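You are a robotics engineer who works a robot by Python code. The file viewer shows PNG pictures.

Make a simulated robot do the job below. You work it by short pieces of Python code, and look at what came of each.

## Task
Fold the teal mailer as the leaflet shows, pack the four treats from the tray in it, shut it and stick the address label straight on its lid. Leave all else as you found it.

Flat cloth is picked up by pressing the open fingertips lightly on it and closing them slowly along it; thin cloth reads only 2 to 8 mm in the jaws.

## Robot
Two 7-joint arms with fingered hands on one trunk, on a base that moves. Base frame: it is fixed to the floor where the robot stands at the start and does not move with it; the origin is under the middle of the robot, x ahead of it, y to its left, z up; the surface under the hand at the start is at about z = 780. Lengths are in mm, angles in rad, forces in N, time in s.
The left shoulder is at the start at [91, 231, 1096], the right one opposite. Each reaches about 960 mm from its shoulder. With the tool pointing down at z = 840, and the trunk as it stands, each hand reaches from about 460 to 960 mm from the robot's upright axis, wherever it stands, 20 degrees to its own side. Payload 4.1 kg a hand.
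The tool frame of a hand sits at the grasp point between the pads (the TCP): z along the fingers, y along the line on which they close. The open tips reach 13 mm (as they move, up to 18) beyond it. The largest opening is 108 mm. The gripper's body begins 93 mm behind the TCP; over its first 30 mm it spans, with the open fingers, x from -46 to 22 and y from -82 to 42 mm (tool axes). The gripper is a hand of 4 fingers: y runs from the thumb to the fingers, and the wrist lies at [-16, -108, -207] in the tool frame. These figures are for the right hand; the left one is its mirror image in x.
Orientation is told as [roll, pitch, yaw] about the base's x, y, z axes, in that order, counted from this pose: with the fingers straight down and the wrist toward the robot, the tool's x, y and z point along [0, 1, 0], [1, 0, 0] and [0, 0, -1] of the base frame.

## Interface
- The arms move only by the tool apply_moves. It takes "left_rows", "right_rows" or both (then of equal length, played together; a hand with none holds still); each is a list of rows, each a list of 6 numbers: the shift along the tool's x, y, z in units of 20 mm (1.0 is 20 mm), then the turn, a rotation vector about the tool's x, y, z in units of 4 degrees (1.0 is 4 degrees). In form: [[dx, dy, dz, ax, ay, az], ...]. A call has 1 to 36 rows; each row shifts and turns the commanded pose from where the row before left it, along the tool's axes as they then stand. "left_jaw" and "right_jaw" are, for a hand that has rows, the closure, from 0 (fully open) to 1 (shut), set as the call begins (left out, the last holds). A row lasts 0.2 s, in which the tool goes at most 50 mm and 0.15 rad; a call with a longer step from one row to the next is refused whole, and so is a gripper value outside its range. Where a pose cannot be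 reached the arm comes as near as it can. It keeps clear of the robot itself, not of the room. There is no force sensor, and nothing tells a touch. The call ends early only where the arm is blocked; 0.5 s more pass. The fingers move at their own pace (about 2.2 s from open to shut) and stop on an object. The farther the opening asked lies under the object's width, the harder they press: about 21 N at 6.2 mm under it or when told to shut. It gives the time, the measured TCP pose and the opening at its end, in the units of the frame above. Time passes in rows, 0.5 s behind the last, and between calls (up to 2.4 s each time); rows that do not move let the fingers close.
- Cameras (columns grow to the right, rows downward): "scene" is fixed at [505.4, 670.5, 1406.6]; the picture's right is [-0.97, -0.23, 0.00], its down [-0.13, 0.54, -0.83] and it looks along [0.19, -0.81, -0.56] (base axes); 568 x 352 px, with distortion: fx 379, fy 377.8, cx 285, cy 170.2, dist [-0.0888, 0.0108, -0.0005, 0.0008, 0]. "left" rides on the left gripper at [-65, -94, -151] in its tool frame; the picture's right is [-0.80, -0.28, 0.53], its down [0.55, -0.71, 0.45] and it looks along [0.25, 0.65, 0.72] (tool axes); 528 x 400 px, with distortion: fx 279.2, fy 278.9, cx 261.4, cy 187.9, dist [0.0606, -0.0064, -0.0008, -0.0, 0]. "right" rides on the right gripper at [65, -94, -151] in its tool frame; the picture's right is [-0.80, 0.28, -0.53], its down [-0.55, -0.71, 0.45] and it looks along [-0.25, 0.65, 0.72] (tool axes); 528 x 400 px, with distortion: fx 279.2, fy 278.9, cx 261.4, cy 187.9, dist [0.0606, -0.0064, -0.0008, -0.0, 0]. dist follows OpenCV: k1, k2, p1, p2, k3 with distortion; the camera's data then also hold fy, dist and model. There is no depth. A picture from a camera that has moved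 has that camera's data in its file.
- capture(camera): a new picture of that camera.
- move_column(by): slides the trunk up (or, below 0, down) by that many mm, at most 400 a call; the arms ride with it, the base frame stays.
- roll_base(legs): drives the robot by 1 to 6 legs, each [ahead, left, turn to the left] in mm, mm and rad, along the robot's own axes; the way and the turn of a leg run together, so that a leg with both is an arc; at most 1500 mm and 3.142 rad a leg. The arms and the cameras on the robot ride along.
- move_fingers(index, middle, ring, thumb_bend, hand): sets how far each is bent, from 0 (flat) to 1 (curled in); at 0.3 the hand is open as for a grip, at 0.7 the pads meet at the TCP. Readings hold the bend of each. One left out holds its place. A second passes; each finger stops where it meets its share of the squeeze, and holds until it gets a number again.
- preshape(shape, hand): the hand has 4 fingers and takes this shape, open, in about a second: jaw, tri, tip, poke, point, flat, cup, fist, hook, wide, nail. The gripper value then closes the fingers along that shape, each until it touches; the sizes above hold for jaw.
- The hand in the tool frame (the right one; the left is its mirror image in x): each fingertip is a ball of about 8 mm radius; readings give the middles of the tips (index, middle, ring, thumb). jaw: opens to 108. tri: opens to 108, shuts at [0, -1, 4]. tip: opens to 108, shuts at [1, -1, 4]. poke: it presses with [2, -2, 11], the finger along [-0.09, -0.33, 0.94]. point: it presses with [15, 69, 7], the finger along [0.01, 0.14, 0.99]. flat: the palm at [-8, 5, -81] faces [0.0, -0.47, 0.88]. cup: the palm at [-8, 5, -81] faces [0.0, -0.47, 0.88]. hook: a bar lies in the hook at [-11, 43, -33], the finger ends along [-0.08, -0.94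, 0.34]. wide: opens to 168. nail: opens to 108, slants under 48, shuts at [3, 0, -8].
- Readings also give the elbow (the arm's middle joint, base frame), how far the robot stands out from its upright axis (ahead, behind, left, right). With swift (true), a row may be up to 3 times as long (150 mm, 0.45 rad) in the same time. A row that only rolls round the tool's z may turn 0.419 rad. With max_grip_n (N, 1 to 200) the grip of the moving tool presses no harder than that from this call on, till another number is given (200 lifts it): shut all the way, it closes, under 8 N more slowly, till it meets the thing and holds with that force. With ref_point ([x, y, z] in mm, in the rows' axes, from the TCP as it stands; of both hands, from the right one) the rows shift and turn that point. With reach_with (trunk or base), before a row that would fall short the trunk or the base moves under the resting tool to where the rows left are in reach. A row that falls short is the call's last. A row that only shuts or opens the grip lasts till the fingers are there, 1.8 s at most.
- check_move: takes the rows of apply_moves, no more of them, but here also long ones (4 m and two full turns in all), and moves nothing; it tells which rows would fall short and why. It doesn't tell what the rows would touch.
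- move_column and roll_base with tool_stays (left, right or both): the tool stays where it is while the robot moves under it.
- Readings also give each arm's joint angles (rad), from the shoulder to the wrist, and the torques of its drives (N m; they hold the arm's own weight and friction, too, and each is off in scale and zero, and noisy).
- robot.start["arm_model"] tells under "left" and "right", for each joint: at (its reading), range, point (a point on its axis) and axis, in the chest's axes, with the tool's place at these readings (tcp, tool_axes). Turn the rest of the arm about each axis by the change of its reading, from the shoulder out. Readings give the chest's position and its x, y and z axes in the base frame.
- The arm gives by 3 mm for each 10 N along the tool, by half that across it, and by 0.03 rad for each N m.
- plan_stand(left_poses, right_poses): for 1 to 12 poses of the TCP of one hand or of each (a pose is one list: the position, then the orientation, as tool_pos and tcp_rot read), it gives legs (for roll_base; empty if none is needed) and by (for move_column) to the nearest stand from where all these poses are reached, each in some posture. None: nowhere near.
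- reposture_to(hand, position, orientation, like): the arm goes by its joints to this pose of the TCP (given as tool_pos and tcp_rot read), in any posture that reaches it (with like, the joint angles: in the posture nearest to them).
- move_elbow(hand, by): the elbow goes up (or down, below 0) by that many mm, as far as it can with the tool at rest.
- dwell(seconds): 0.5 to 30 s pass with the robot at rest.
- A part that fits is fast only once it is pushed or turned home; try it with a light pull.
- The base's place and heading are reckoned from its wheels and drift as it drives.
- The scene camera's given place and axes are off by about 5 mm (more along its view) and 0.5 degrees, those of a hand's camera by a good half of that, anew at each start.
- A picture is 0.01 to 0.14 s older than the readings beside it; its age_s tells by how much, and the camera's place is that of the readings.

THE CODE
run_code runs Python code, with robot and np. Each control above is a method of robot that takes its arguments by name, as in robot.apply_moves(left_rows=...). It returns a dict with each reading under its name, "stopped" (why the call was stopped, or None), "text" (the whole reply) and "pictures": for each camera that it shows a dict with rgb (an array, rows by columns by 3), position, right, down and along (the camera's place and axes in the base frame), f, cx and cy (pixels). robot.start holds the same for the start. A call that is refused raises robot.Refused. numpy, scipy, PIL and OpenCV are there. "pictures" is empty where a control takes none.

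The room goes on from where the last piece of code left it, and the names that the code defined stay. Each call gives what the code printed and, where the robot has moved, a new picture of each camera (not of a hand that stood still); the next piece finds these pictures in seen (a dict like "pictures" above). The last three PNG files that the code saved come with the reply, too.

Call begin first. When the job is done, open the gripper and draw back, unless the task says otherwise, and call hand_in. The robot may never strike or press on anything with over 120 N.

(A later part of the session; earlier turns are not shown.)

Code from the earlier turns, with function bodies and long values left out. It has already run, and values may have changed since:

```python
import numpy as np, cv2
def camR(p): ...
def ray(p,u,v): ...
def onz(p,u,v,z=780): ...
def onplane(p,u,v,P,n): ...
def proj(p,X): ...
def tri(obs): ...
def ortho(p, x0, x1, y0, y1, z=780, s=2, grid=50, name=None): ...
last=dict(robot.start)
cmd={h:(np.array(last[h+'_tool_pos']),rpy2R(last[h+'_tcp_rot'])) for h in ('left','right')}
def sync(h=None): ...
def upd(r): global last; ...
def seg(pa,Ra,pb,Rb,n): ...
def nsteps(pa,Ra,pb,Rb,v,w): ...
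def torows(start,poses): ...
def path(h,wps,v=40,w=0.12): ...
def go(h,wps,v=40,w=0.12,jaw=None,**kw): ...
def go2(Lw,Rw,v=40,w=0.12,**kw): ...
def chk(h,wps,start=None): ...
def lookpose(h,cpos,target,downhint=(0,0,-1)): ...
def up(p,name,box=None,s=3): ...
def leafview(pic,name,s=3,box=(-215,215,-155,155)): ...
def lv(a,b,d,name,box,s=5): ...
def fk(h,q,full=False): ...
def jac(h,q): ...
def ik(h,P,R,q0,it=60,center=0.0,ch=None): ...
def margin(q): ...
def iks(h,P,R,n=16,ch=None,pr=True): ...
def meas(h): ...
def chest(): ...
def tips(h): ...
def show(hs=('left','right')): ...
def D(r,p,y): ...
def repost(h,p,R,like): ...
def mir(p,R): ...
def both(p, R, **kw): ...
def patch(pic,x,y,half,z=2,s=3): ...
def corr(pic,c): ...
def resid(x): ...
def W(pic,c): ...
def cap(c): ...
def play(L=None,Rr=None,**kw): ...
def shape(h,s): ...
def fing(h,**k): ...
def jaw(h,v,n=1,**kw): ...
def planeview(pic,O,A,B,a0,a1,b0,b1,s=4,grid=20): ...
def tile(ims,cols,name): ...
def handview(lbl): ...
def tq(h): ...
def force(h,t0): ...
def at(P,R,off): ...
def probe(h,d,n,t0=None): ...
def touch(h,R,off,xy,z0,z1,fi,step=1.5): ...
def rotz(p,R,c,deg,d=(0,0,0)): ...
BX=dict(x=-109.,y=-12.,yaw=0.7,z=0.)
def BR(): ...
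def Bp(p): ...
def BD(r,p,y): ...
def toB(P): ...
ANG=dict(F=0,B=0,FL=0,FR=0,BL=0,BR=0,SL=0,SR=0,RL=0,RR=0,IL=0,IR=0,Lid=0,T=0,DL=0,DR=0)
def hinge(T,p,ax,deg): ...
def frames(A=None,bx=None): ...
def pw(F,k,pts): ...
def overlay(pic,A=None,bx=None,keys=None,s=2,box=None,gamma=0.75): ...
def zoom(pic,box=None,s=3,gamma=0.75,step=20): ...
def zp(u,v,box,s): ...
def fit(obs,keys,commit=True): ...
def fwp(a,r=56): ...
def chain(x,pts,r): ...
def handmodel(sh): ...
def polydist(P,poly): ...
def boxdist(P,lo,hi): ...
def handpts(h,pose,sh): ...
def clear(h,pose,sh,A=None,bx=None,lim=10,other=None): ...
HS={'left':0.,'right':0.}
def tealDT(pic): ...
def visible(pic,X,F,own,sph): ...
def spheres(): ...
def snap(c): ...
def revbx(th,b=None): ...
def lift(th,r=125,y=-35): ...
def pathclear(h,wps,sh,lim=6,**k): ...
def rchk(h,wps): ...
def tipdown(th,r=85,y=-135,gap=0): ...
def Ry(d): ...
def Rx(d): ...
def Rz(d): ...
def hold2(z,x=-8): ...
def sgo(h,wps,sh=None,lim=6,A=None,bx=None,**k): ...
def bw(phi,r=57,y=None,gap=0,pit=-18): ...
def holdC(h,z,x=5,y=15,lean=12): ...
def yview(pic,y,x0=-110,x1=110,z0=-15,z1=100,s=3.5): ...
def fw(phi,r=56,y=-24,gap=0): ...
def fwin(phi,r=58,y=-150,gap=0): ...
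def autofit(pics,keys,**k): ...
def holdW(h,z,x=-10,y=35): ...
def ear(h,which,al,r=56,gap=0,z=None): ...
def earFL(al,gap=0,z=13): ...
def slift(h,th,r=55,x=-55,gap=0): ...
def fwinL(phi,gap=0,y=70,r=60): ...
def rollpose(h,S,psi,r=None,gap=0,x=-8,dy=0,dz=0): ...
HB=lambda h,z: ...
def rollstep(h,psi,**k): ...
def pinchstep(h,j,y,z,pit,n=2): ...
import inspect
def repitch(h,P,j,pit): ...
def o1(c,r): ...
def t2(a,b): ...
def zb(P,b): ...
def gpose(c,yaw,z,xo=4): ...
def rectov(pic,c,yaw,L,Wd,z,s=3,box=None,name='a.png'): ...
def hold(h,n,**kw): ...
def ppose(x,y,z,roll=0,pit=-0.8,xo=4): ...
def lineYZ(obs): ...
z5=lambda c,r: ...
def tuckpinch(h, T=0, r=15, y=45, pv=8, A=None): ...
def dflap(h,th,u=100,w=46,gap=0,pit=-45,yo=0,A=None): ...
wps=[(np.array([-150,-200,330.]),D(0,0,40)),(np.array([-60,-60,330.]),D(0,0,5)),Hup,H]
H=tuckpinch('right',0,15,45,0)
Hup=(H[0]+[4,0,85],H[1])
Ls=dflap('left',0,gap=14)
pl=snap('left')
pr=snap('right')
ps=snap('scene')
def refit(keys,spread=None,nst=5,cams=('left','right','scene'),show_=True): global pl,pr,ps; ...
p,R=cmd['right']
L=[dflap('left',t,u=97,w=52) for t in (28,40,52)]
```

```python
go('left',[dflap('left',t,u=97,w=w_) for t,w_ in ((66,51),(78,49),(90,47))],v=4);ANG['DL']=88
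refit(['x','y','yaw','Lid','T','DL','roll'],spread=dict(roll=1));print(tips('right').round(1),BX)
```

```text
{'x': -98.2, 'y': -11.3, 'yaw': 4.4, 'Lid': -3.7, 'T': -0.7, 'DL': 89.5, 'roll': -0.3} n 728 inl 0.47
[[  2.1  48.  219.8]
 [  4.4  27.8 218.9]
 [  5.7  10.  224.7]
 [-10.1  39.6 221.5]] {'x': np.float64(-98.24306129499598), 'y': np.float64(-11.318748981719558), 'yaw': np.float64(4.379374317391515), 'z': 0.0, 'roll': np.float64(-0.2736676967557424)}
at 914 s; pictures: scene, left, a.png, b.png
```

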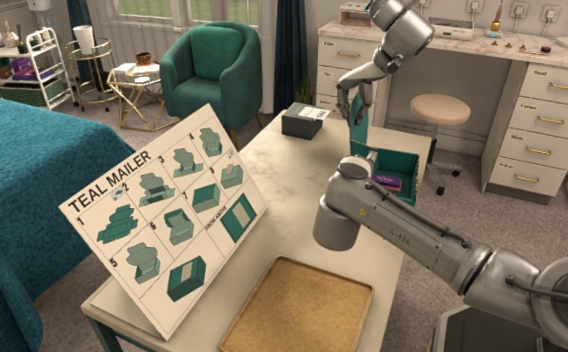

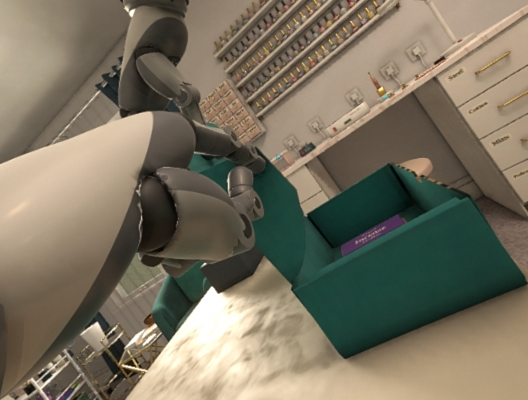

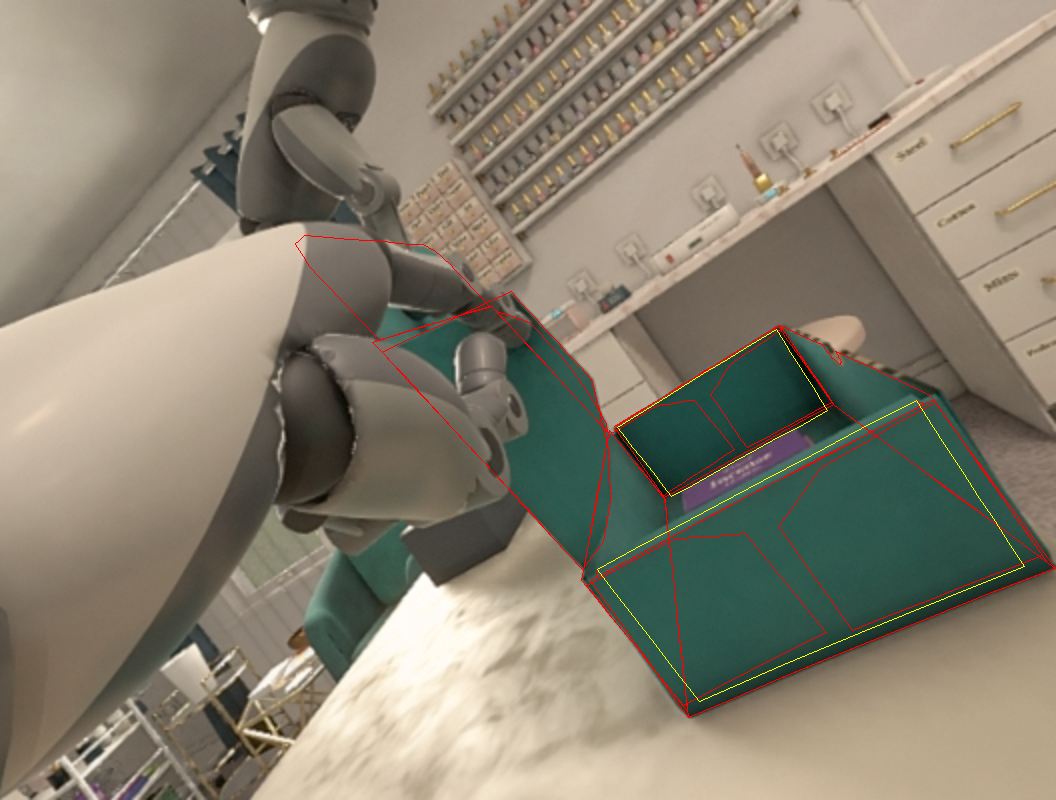

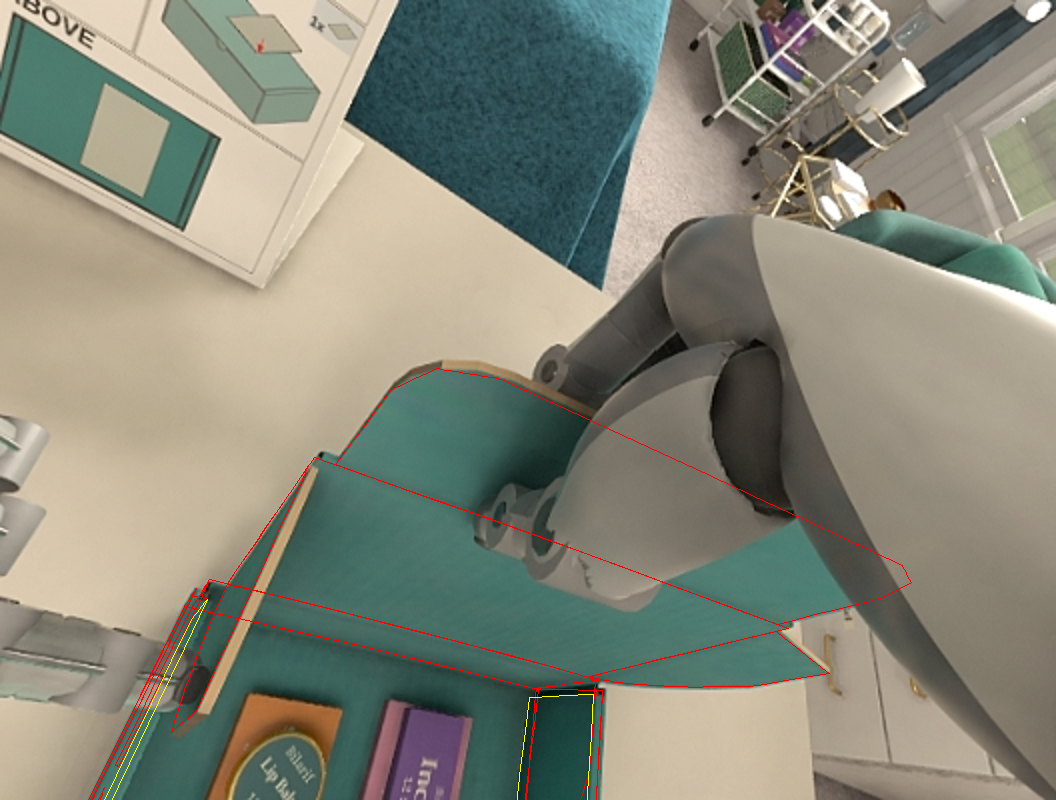

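```python
BX['roll']=0
go('left',[dflap('left',t,u=97,w=47) for t in (75,60,45)],v=5)
p,R=cmd['left'];go('left',[(p+[5,50,15],R)],v=15)
p,R=cmd['right'];go('right',[(p,Rz(4)@R)],v=4)
ANG['DL']=58
refit(['x','y','yaw','Lid','T','DL'])
```

```text
{'x': -99.8, 'y': 0.3, 'yaw': -1.2, 'Lid': -3.7, 'T': 0.6, 'DL': 60.5} n 878 inl 0.45
at 918 s; pictures: scene, right, left, a.png, b.png
```

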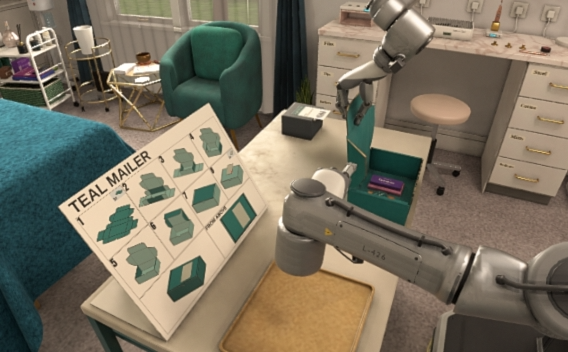

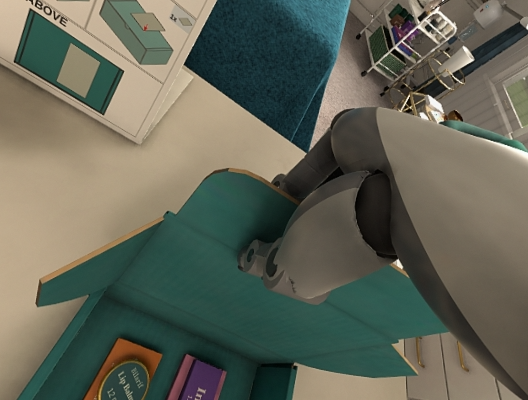

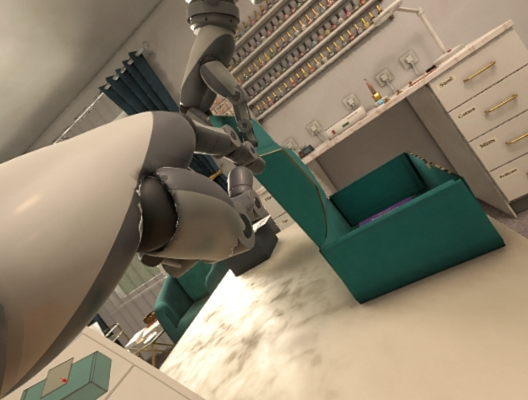

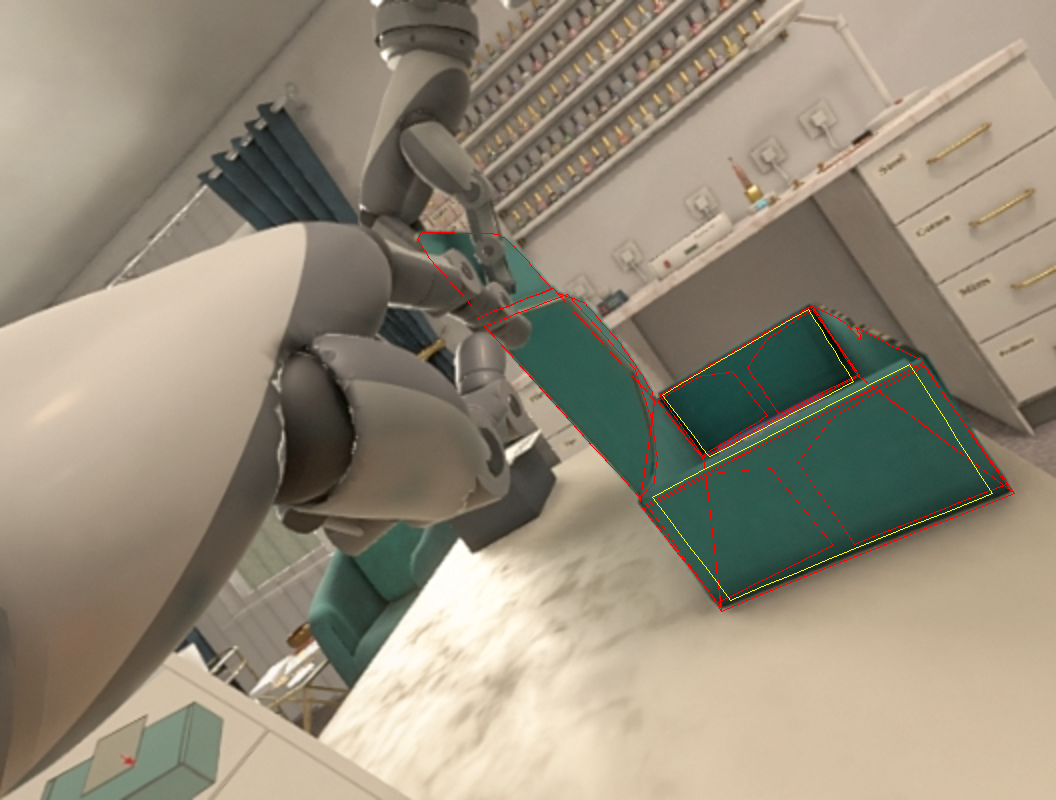

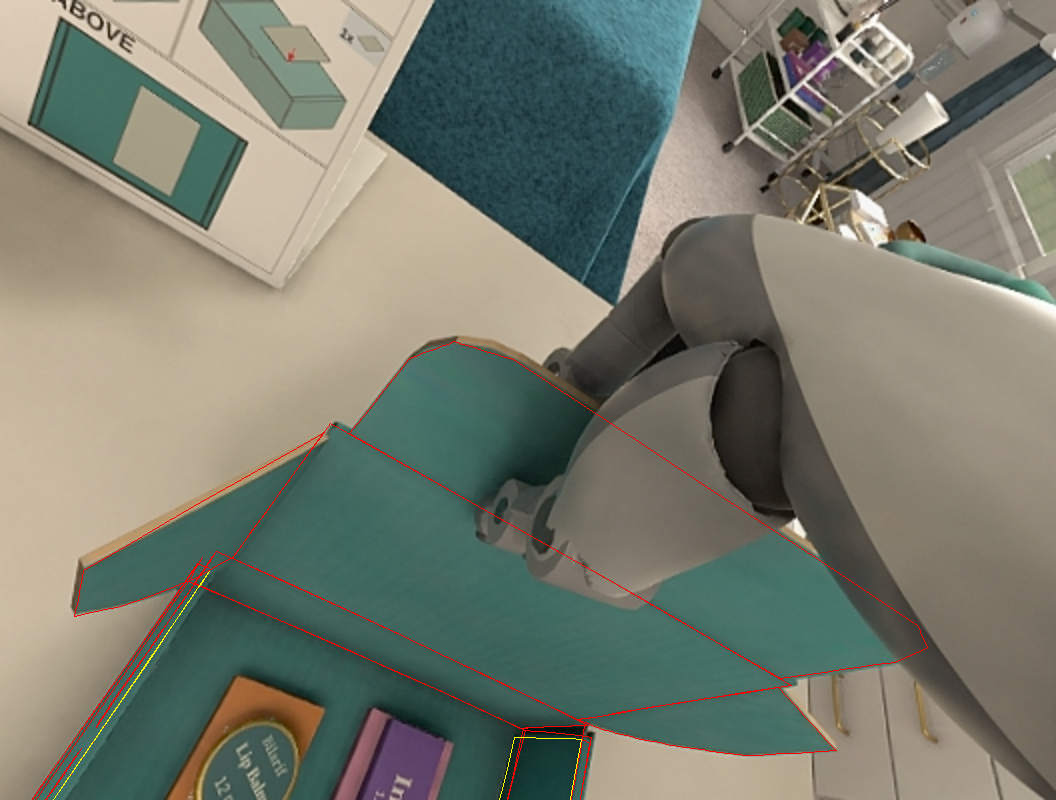

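```python
hold('right',3,right_jaw=0.6);upd(robot.dwell(seconds=0.8));HS['right']=0.6
p,R=cmd['right'];sgo('right',[(p+[6,0,90],R)],v=15)
sgo('right',[(np.array([-70,-120,350.]),D(0,0,10)),(np.array([-90,-290,320.]),D(0,-10,30))],v=40)
shape('right','point');HS['right']='point'
Rs=dflap('right',0,gap=20);Rst=(Rs[0]+[0,-90,40],Rs[1])
print(chk('right',path('right',[(np.array([-60,-320,260.]),D(0,-30,60)),Rst,Rs,dflap('right',100)],v=40,w=0.14)));show(['right'])
print(clear('right',Rst,'point',lim=40))
```

```text
right steps 8 []
every row is in reach
right steps 30 []
every row is in reach
right hand would fall short: row 1, 2, 3, 4, 5, 6 (row 1: joint 7 at its end (1 is at the shoulder); short by 6.0 mm and 0.052 rad; another posture of the arm reaches the last pose; with reach_with the robot looks for a place from which the rows are in reach)
right fingertips at the last pose, as now bent (base frame): [[452.0, -289.0, 963.0], [458.0, -389.0, 947.0], [473.0, -398.0, 948.0], [447.0, -333.0, 955.0]]
right pos [ -90.5 -290.8  319.3] rpy [  0.3 -10.   29.9] err [-0.5 -0.8 -0.7] [ 0.3  0.2 -0.1] w 0.0 elb [-436. -598.  616.] q [ 1.32  1.65 -1.48  2.08 -1.72  0.46 -2.8 ]
t 928.6 stopped None
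at 929 s; pictures: scene, right
```

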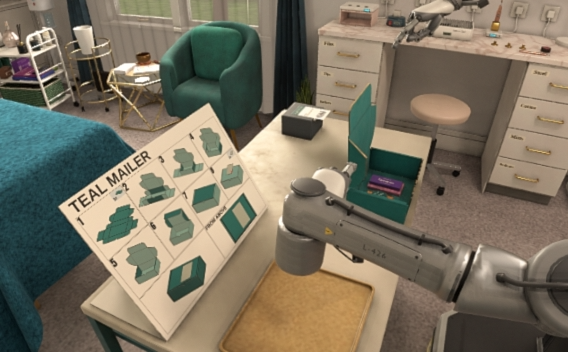

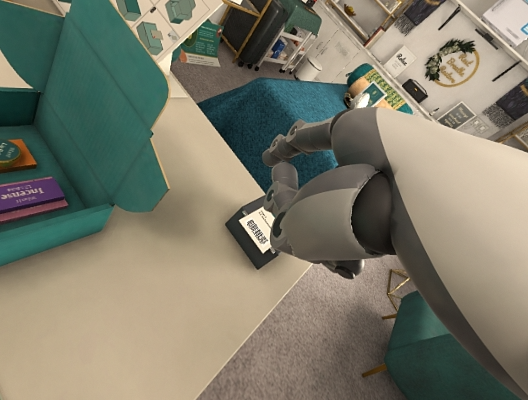

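```python
go('right',[(np.array([-120,-370,340.]),D(0,-10,30))],v=30)
repost('right',[-100,-380,330],D(0,-25,70),[0.9,1.3,-1.0,1.7,-0.3,0.9,1.4])
sgo('right',[Rst],v=35,w=0.12)
shape('left','jaw');jaw('left',0.62);HS['left']=0.62
H=tuckpinch('left',0,15,-58,0);Hup=(H[0]+[8,0,85],H[1])
wps=[(np.array([-50,290,260.]),D(0,-25,-55)),(np.array([-40,200,340.]),D(0,-5,-20)),Hup]
print(chk('left',path('left',wps+[H],v=40,w=0.14)));pathclear('left',wps+[H],0.62,lim=15)
```

```text
TEXT ['right hand out of reach, approached as far as the arm can: row 2 (row 2: joint 7 at its end (1 is at the shoulder); short by 21.0 mm and 0.017 rad)']
STOPPED None
right pos [-104.1 -324.5  327.1] rpy [-0.2 -9.8 29.5] err [ 15.9  45.5 -12.9] [-0.3  0.1 -0.5] w 103.9 elb [-470. -607.  615.] q [ 1.13  1.74 -1.31  2.08 -1.56  0.45 -3.01]
t 929.8 stopped None
Traceback (most recent call last):
  File "code171", line 1, in <module>
    go('right',[(np.array([-120,-370,340.]),D(0,-10,30))],v=30)
    ~~^^^^^^^^^^^^^^^^^^^^^^^^^^^^^^^^^^^^^^^^^^^^^^^^^^^^^^^^^
  File "code3", line 54, in go
    return play(P,None,**kw) if h=='left' else play(None,P,**kw)
                                               ~~~~^^^^^^^^^^^^^
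  File "code17", line 18, in play
    raise RuntimeError('move ended early')
RuntimeError: move ended early
at 930 s; pictures: scene, right
```

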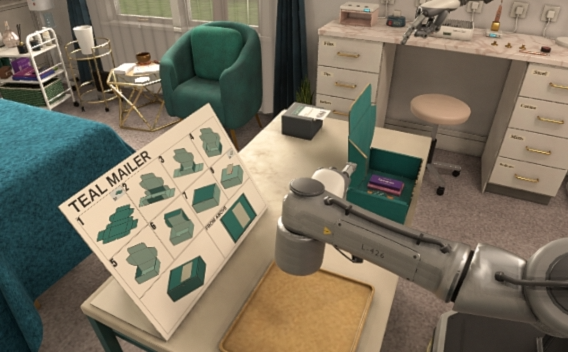

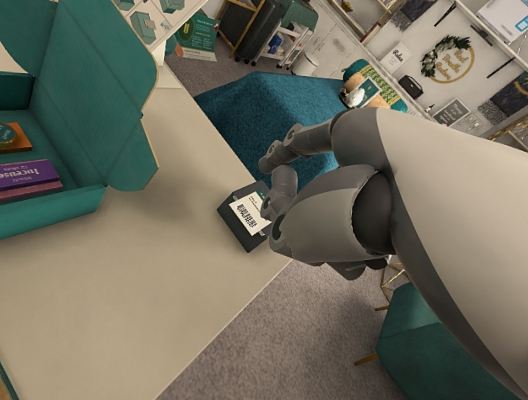

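```python
upd(robot.move_column(by=70));sync()
repost('right',[-100,-380,400],D(0,-25,70),[0.9,1.3,-1.0,1.7,-0.3,0.9,1.4])
upd(robot.move_column(by=-50));sync();print(chest()[0].round())
print(chk('right',path('right',[Rst,Rs,dflap('right',100)],v=40,w=0.14)))
shape('left','jaw');jaw('left',0.62);HS['left']=0.62
H=tuckpinch('left',0,15,-58,0);Hup=(H[0]+[8,0,85],H[1])
wps=[(np.array([-50,290,260.]),D(0,-25,-55)),(np.array([-40,200,340.]),D(0,-5,-20)),Hup]
print(chk('left',path('left',wps+[H],v=40,w=0.14)));pathclear('left',wps+[H],0.62,lim=15);show()
```

```text
repost q [ 0.61  1.64 -1.    1.69 -0.24  0.9   1.39] 8.907354854121705e-16
right pos [ -99.9 -380.7  399. ] rpy [  0.5 -25.2  69.8] err [ 0.1 -0.7 -1. ] [0.3 0.3 0. ] w 103.9 elb [-474. -618.  623.] q [ 0.61  1.64 -1.    1.7  -0.23  0.9   1.39]
t 935.8 stopped None
[-626.   -4.  538.]
every row is in reach
right fingertips at the last pose, as now bent (base frame): [[455.0, -291.0, 956.0], [460.0, -391.0, 946.0], [474.0, -401.0, 949.0], [449.0, -335.0, 953.0]]
every row is in reach
left fingertips at the last pose, as now bent (base frame): [[540.0, -269.0, 996.0], [544.0, -251.0, 997.0], [549.0, -234.0, 1001.0], [487.0, -247.0, 1005.0]]
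left steps 52 []
left pos [-32.7 233.9 161. ] rpy [  0.1 -45.1 -85.5] err [ 1.4  1.2 -0.2] [-0.  -0.   0.1] w 40.6 elb [-367.  491.  318.] q [ 0.47  0.82 -0.38  1.31  2.34 -1.3  -1.54]
right pos [-100.  -379.9  350.2] rpy [  0.2 -25.2  70.1] err [ 0.9  0.3 -1.4] [ 0.1 -0.  -0.1] w 103.9 elb [-476. -618.  571.] q [ 0.6   1.64 -0.99  1.7  -0.24  0.9   1.4 ]
t 940.9 stopped None
at 941 s; pictures: scene, right, left
```

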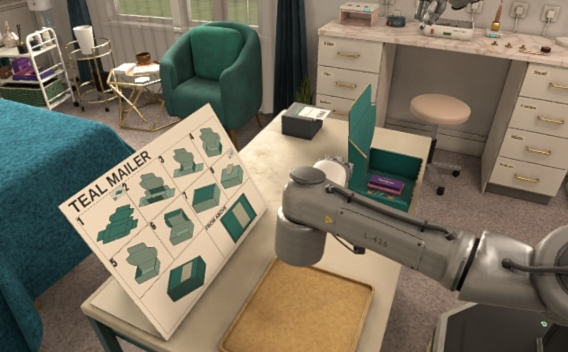

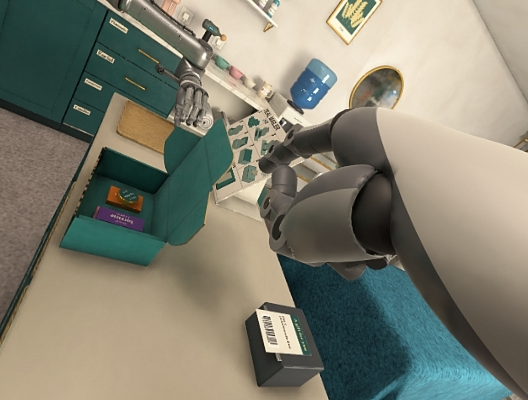

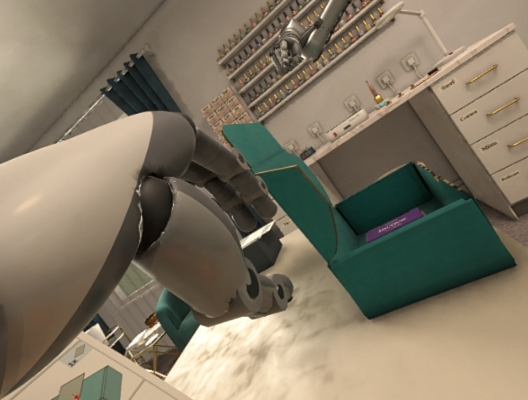

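```python
sgo('right',[Rst],v=35,w=0.12)
refit(['x','y','yaw','Lid','T','DL','DR'],show_=False)
H=tuckpinch('left',0,15,-58,0);Hup=(H[0]+[8,0,85],H[1])
wps=[(np.array([-50,290,260.]),D(0,-25,-55)),(np.array([-40,200,340.]),D(0,-5,-20)),Hup]
sgo('left',wps,v=35,w=0.12)
sgo('left',[H],v=12)
pl=snap('left');pr=snap('right');overlay(pl).save('a.png');overlay(pr).save('b.png');print(toB(tips('left')).round(1),toB(H[0]).round(1));show()
```

```text
right steps 21 []
every row is in reach
{'x': -98.7, 'y': -2.3, 'yaw': -1.4, 'Lid': -0.2, 'T': -3.8, 'DL': 18.7, 'DR': 1.6} n 1189 inl 0.49
FIT REJECTED
left steps 44 []
every row is in reach
left steps 8 []
every row is in reach
[[122.8 -66.2 214.7]
 [123.5 -47.3 215.5]
 [125.  -30.  220.1]
 [ 67.5 -55.7 224.1]] [ 95.7 -58.  225.1]
left pos [ -4.3 -59.  223.6] rpy [ 0.1  7.4 -1.4] err [ 1.   0.7 -1.5] [ 0.1  0.1 -0.2] w 40.7 elb [-194.  280.  384.] q [ 1.08  0.37 -1.16  1.77  0.62 -1.64  1.44]
right pos [  34.5 -290.9  156.6] rpy [ -0.1 -44.9  88.4] err [ 5.6 -1.9 -4.1] [-0.1 -0.1 -0.5] w 103.9 elb [-254. -392.  348.] q [ 0.88  0.6  -1.3   0.19 -0.12  1.77  0.95]
t 949.9 stopped None
at 950 s; pictures: scene, right, left, a.png, b.png
```

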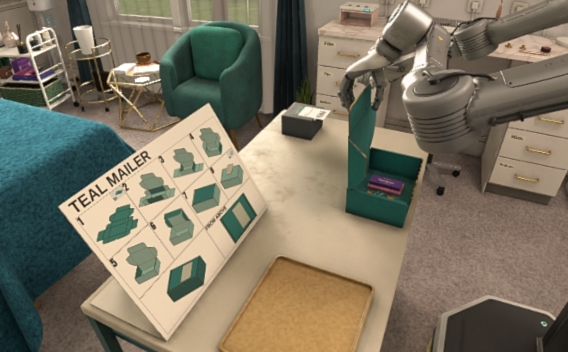

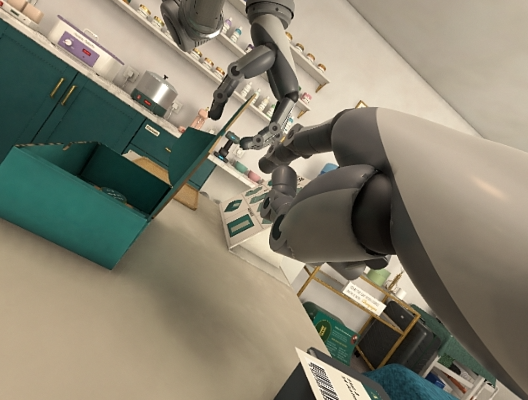

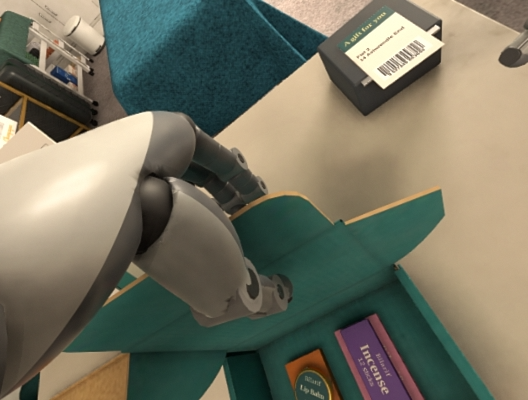

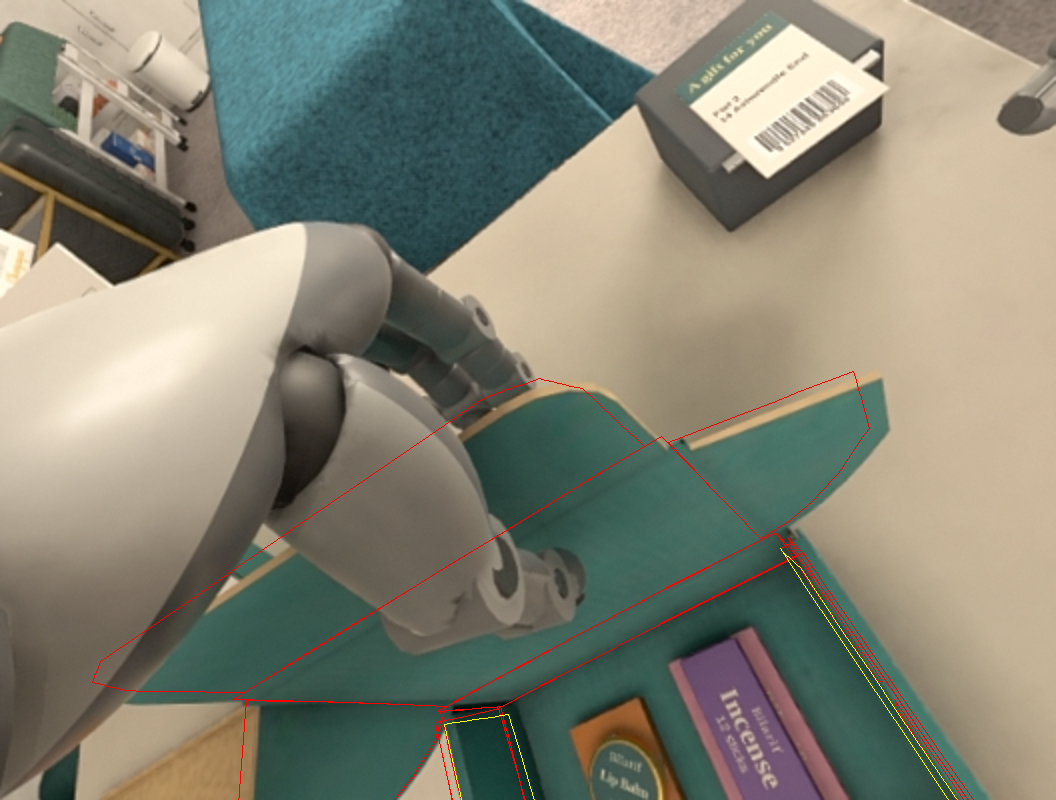

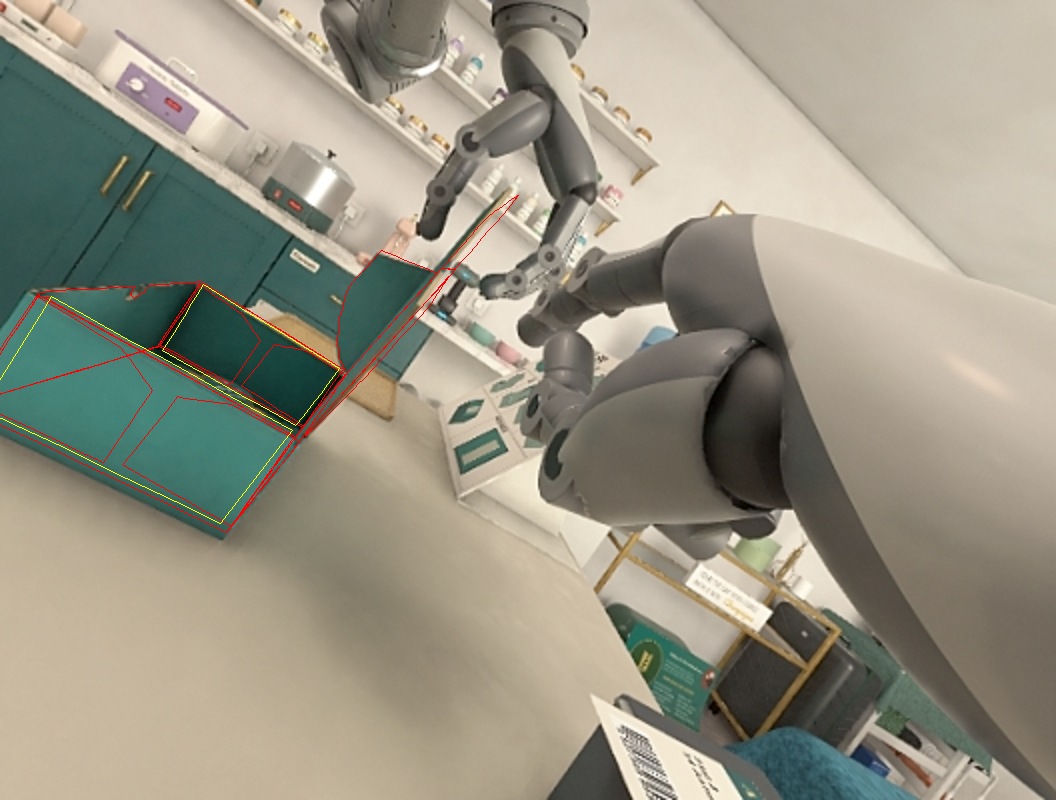

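```python
ps=snap('scene');autofit([pl,pr,ps],['x','y','yaw','Lid','T'],spread=dict(Lid=3,T=3,x=4,y=4,yaw=2),nst=3)
H=tuckpinch('left',0,18,-60,0);go('left',[H],v=5)
hold('left',4,left_jaw=1.0,max_grip_n=200);upd(robot.dwell(seconds=0.8));HS['left']=0.97;print(last['left_grip_width'],toB(tips('left')).round(1),toB(H[0]).round(1))
p,R=cmd['left'];go('left',[(p+[0,0,-1.5],R)])
Rs=dflap('right',0,u=97,w=52,gap=14)
sgo('right',[(Rs[0]+[0,-30,15],Rs[1]),Rs],v=15)
p,R=cmd['left']
go2([(p,R),(p,Rz(2)@R),(p,Rz(5)@R),(p,Rz(8)@R)],[dflap('right',t,u=97,w=52) for t in (0,15,30,45)],v=4);ANG['DR']=40
refit(['x','y','yaw','Lid','T','DR']);show()
```

```text
{'x': -98.7, 'y': -4.7, 'yaw': -1.8, 'Lid': -0.5, 'T': -1.1} n 953 inl 0.44
0.3 [[ 92.5 -62.3 223.1]
 [ 92.6 -50.3 224.3]
 [ 91.9 -32.8 226.7]
 [ 79.7 -60.1 225.4]] [ 87.4 -60.  228.9]
right steps 8 []
every row is in reach
{'x': -110.4, 'y': -2.9, 'yaw': -2.9, 'Lid': -3.4, 'T': -0.7, 'DR': 35.5} n 915 inl 0.43
left pos [-11.9 -67.  226.9] rpy [0.2 3.9 5.7] err [ 1.3  0.4 -0.5] [ 0.2 -0.2 -0.5] w 0.3 elb [-194.  265.  380.] q [ 1.08  0.34 -1.18  1.79  0.54 -1.73  1.58]
right pos [ -34.5 -200.5  121. ] rpy [  0.2 -44.8  87.5] err [ 2.6  0.4 -3.2] [-0.2  0.2 -0.4] w 103.9 elb [-333. -484.  334.] q [ 0.65  0.83 -1.14  1.02 -0.24  1.21  0.99]
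t 962.1 stopped None
at 962 s; pictures: scene, right, left, a.png, b.png
```

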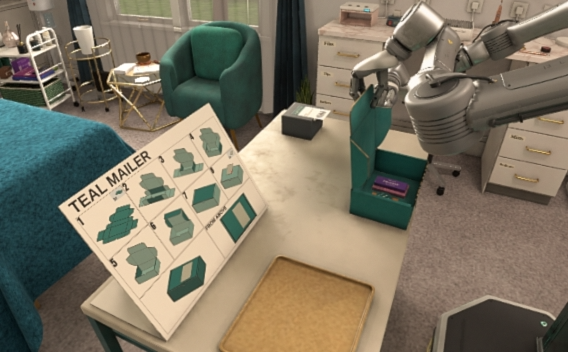

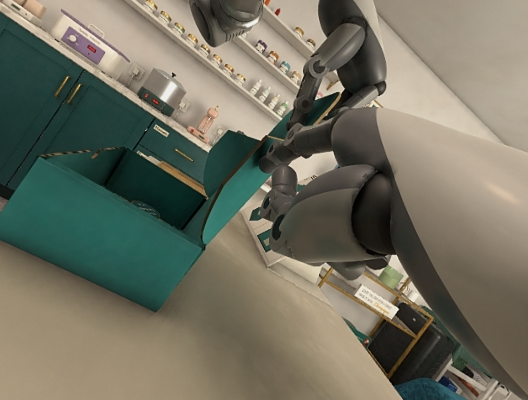

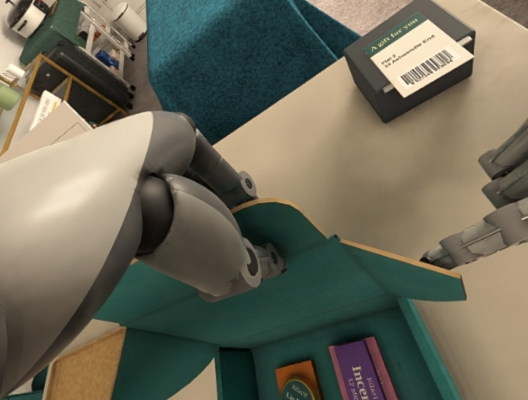

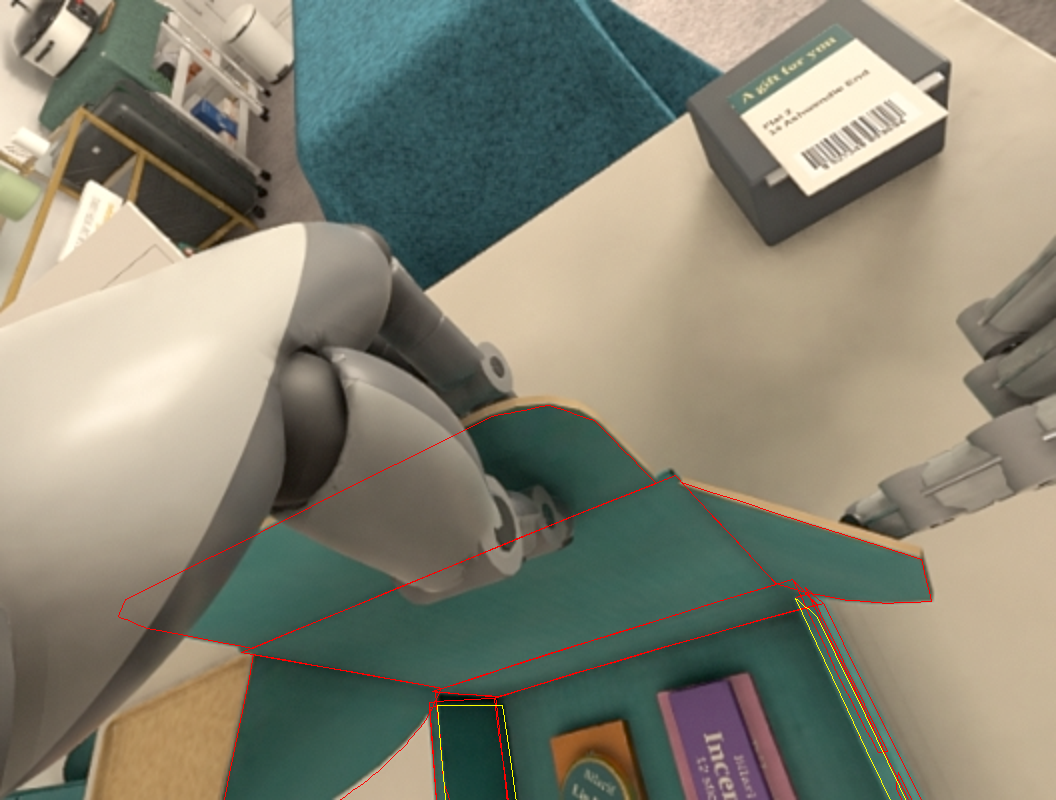

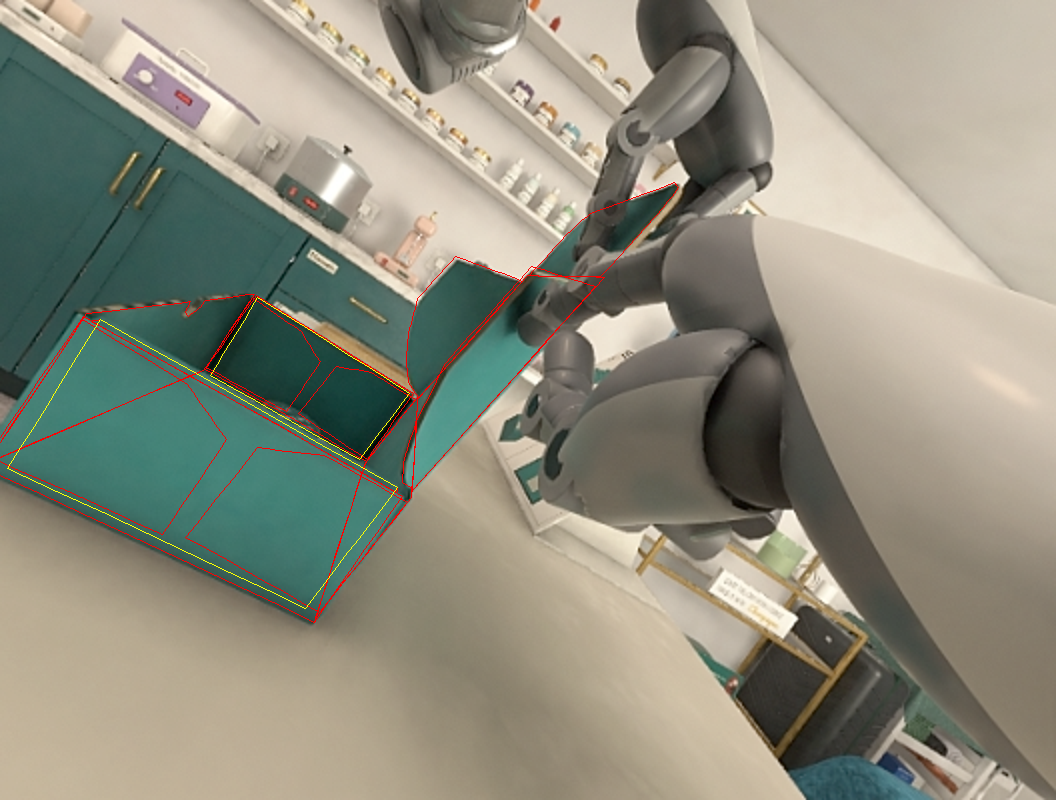

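```python
go('right',[dflap('right',t,u=98,w=w_) for t,w_ in ((40,52),(55,51),(68,50))],v=4);ANG['DR']=68
refit(['x','y','yaw','Lid','T','DR'])
```

```text
{'x': -111.9, 'y': -3.1, 'yaw': -2.8, 'Lid': -4.5, 'T': 2.3, 'DR': 70.5} n 891 inl 0.41
at 965 s; pictures: scene, right, a.png, b.png
```

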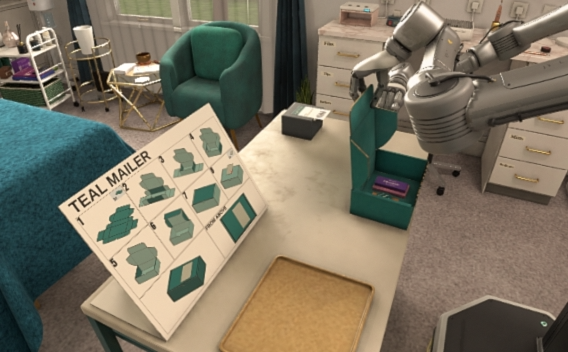

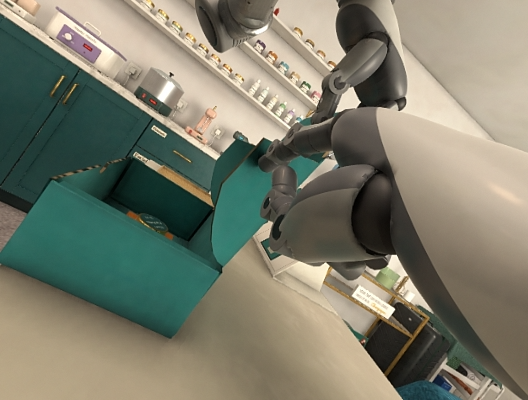

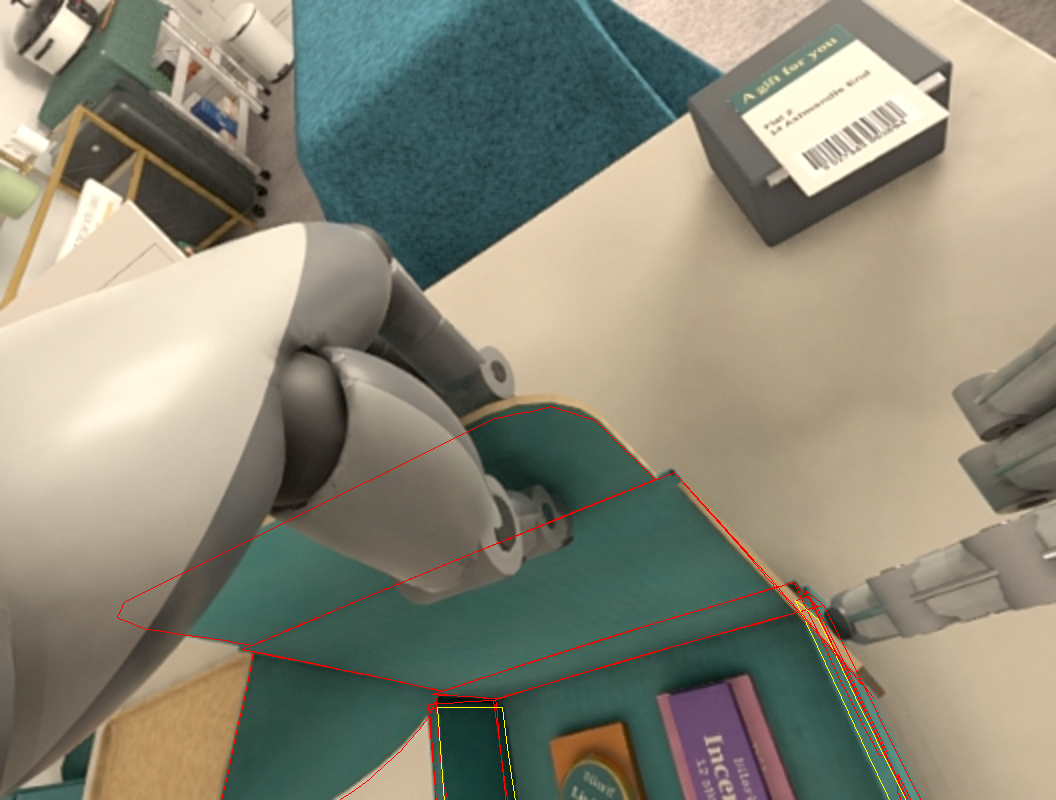

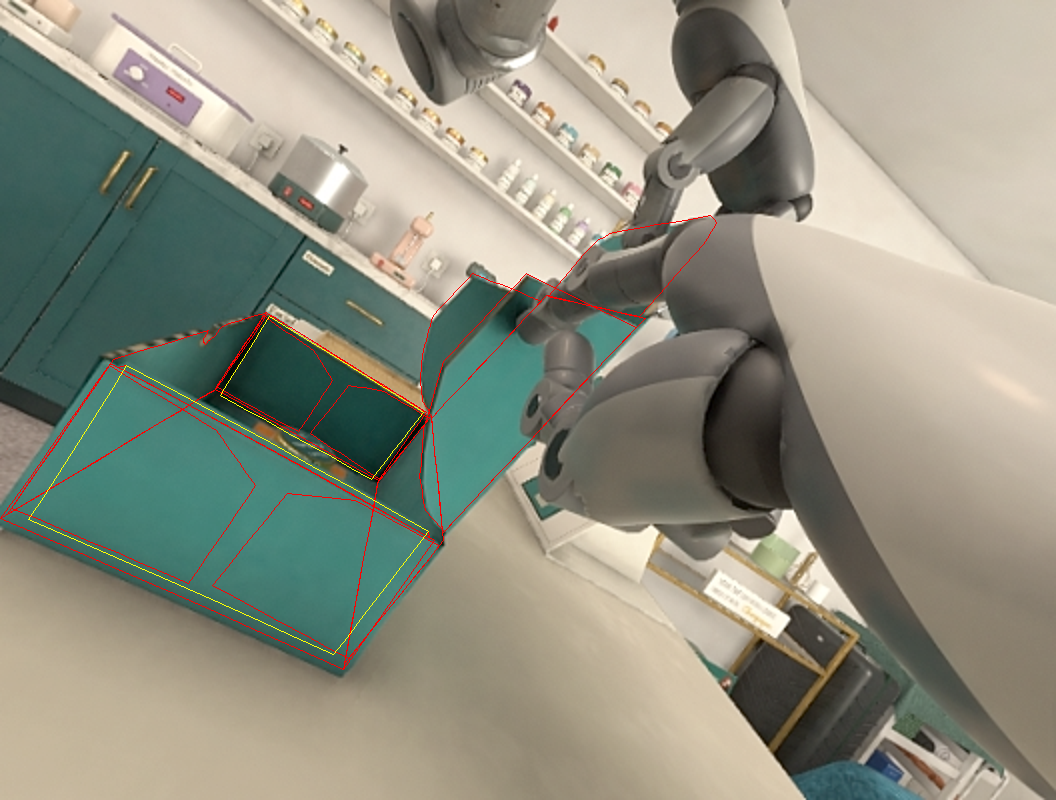

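```python
go('right',[dflap('right',t,u=98,w=48) for t in (80,93)],v=4);ANG['DR']=96
refit(['x','y','yaw','Lid','T','DR'],show_=False);overlay(pl).save('c.png')
go('right',[dflap('right',t,u=98,w=48) for t in (75,60,45)],v=5)
p,R=cmd['right'];go('right',[(p+[5,-50,15],R)],v=15)
p,R=cmd['left'];go('left',[(p,Rz(-6)@R)],v=4)
ANG['DR']=59
refit(['x','y','yaw','Lid','T','DR'])
```

```text
{'x': -113.4, 'y': -7.0, 'yaw': -0.7, 'Lid': -4.0, 'T': 0.8, 'DR': 96.9} n 844 inl 0.42
{'x': -116.6, 'y': -17.4, 'yaw': 5.5, 'Lid': -4.2, 'T': 2.7, 'DR': 61.5} n 863 inl 0.49
at 972 s; pictures: scene, right, left, c.png, a.png, b.png
```

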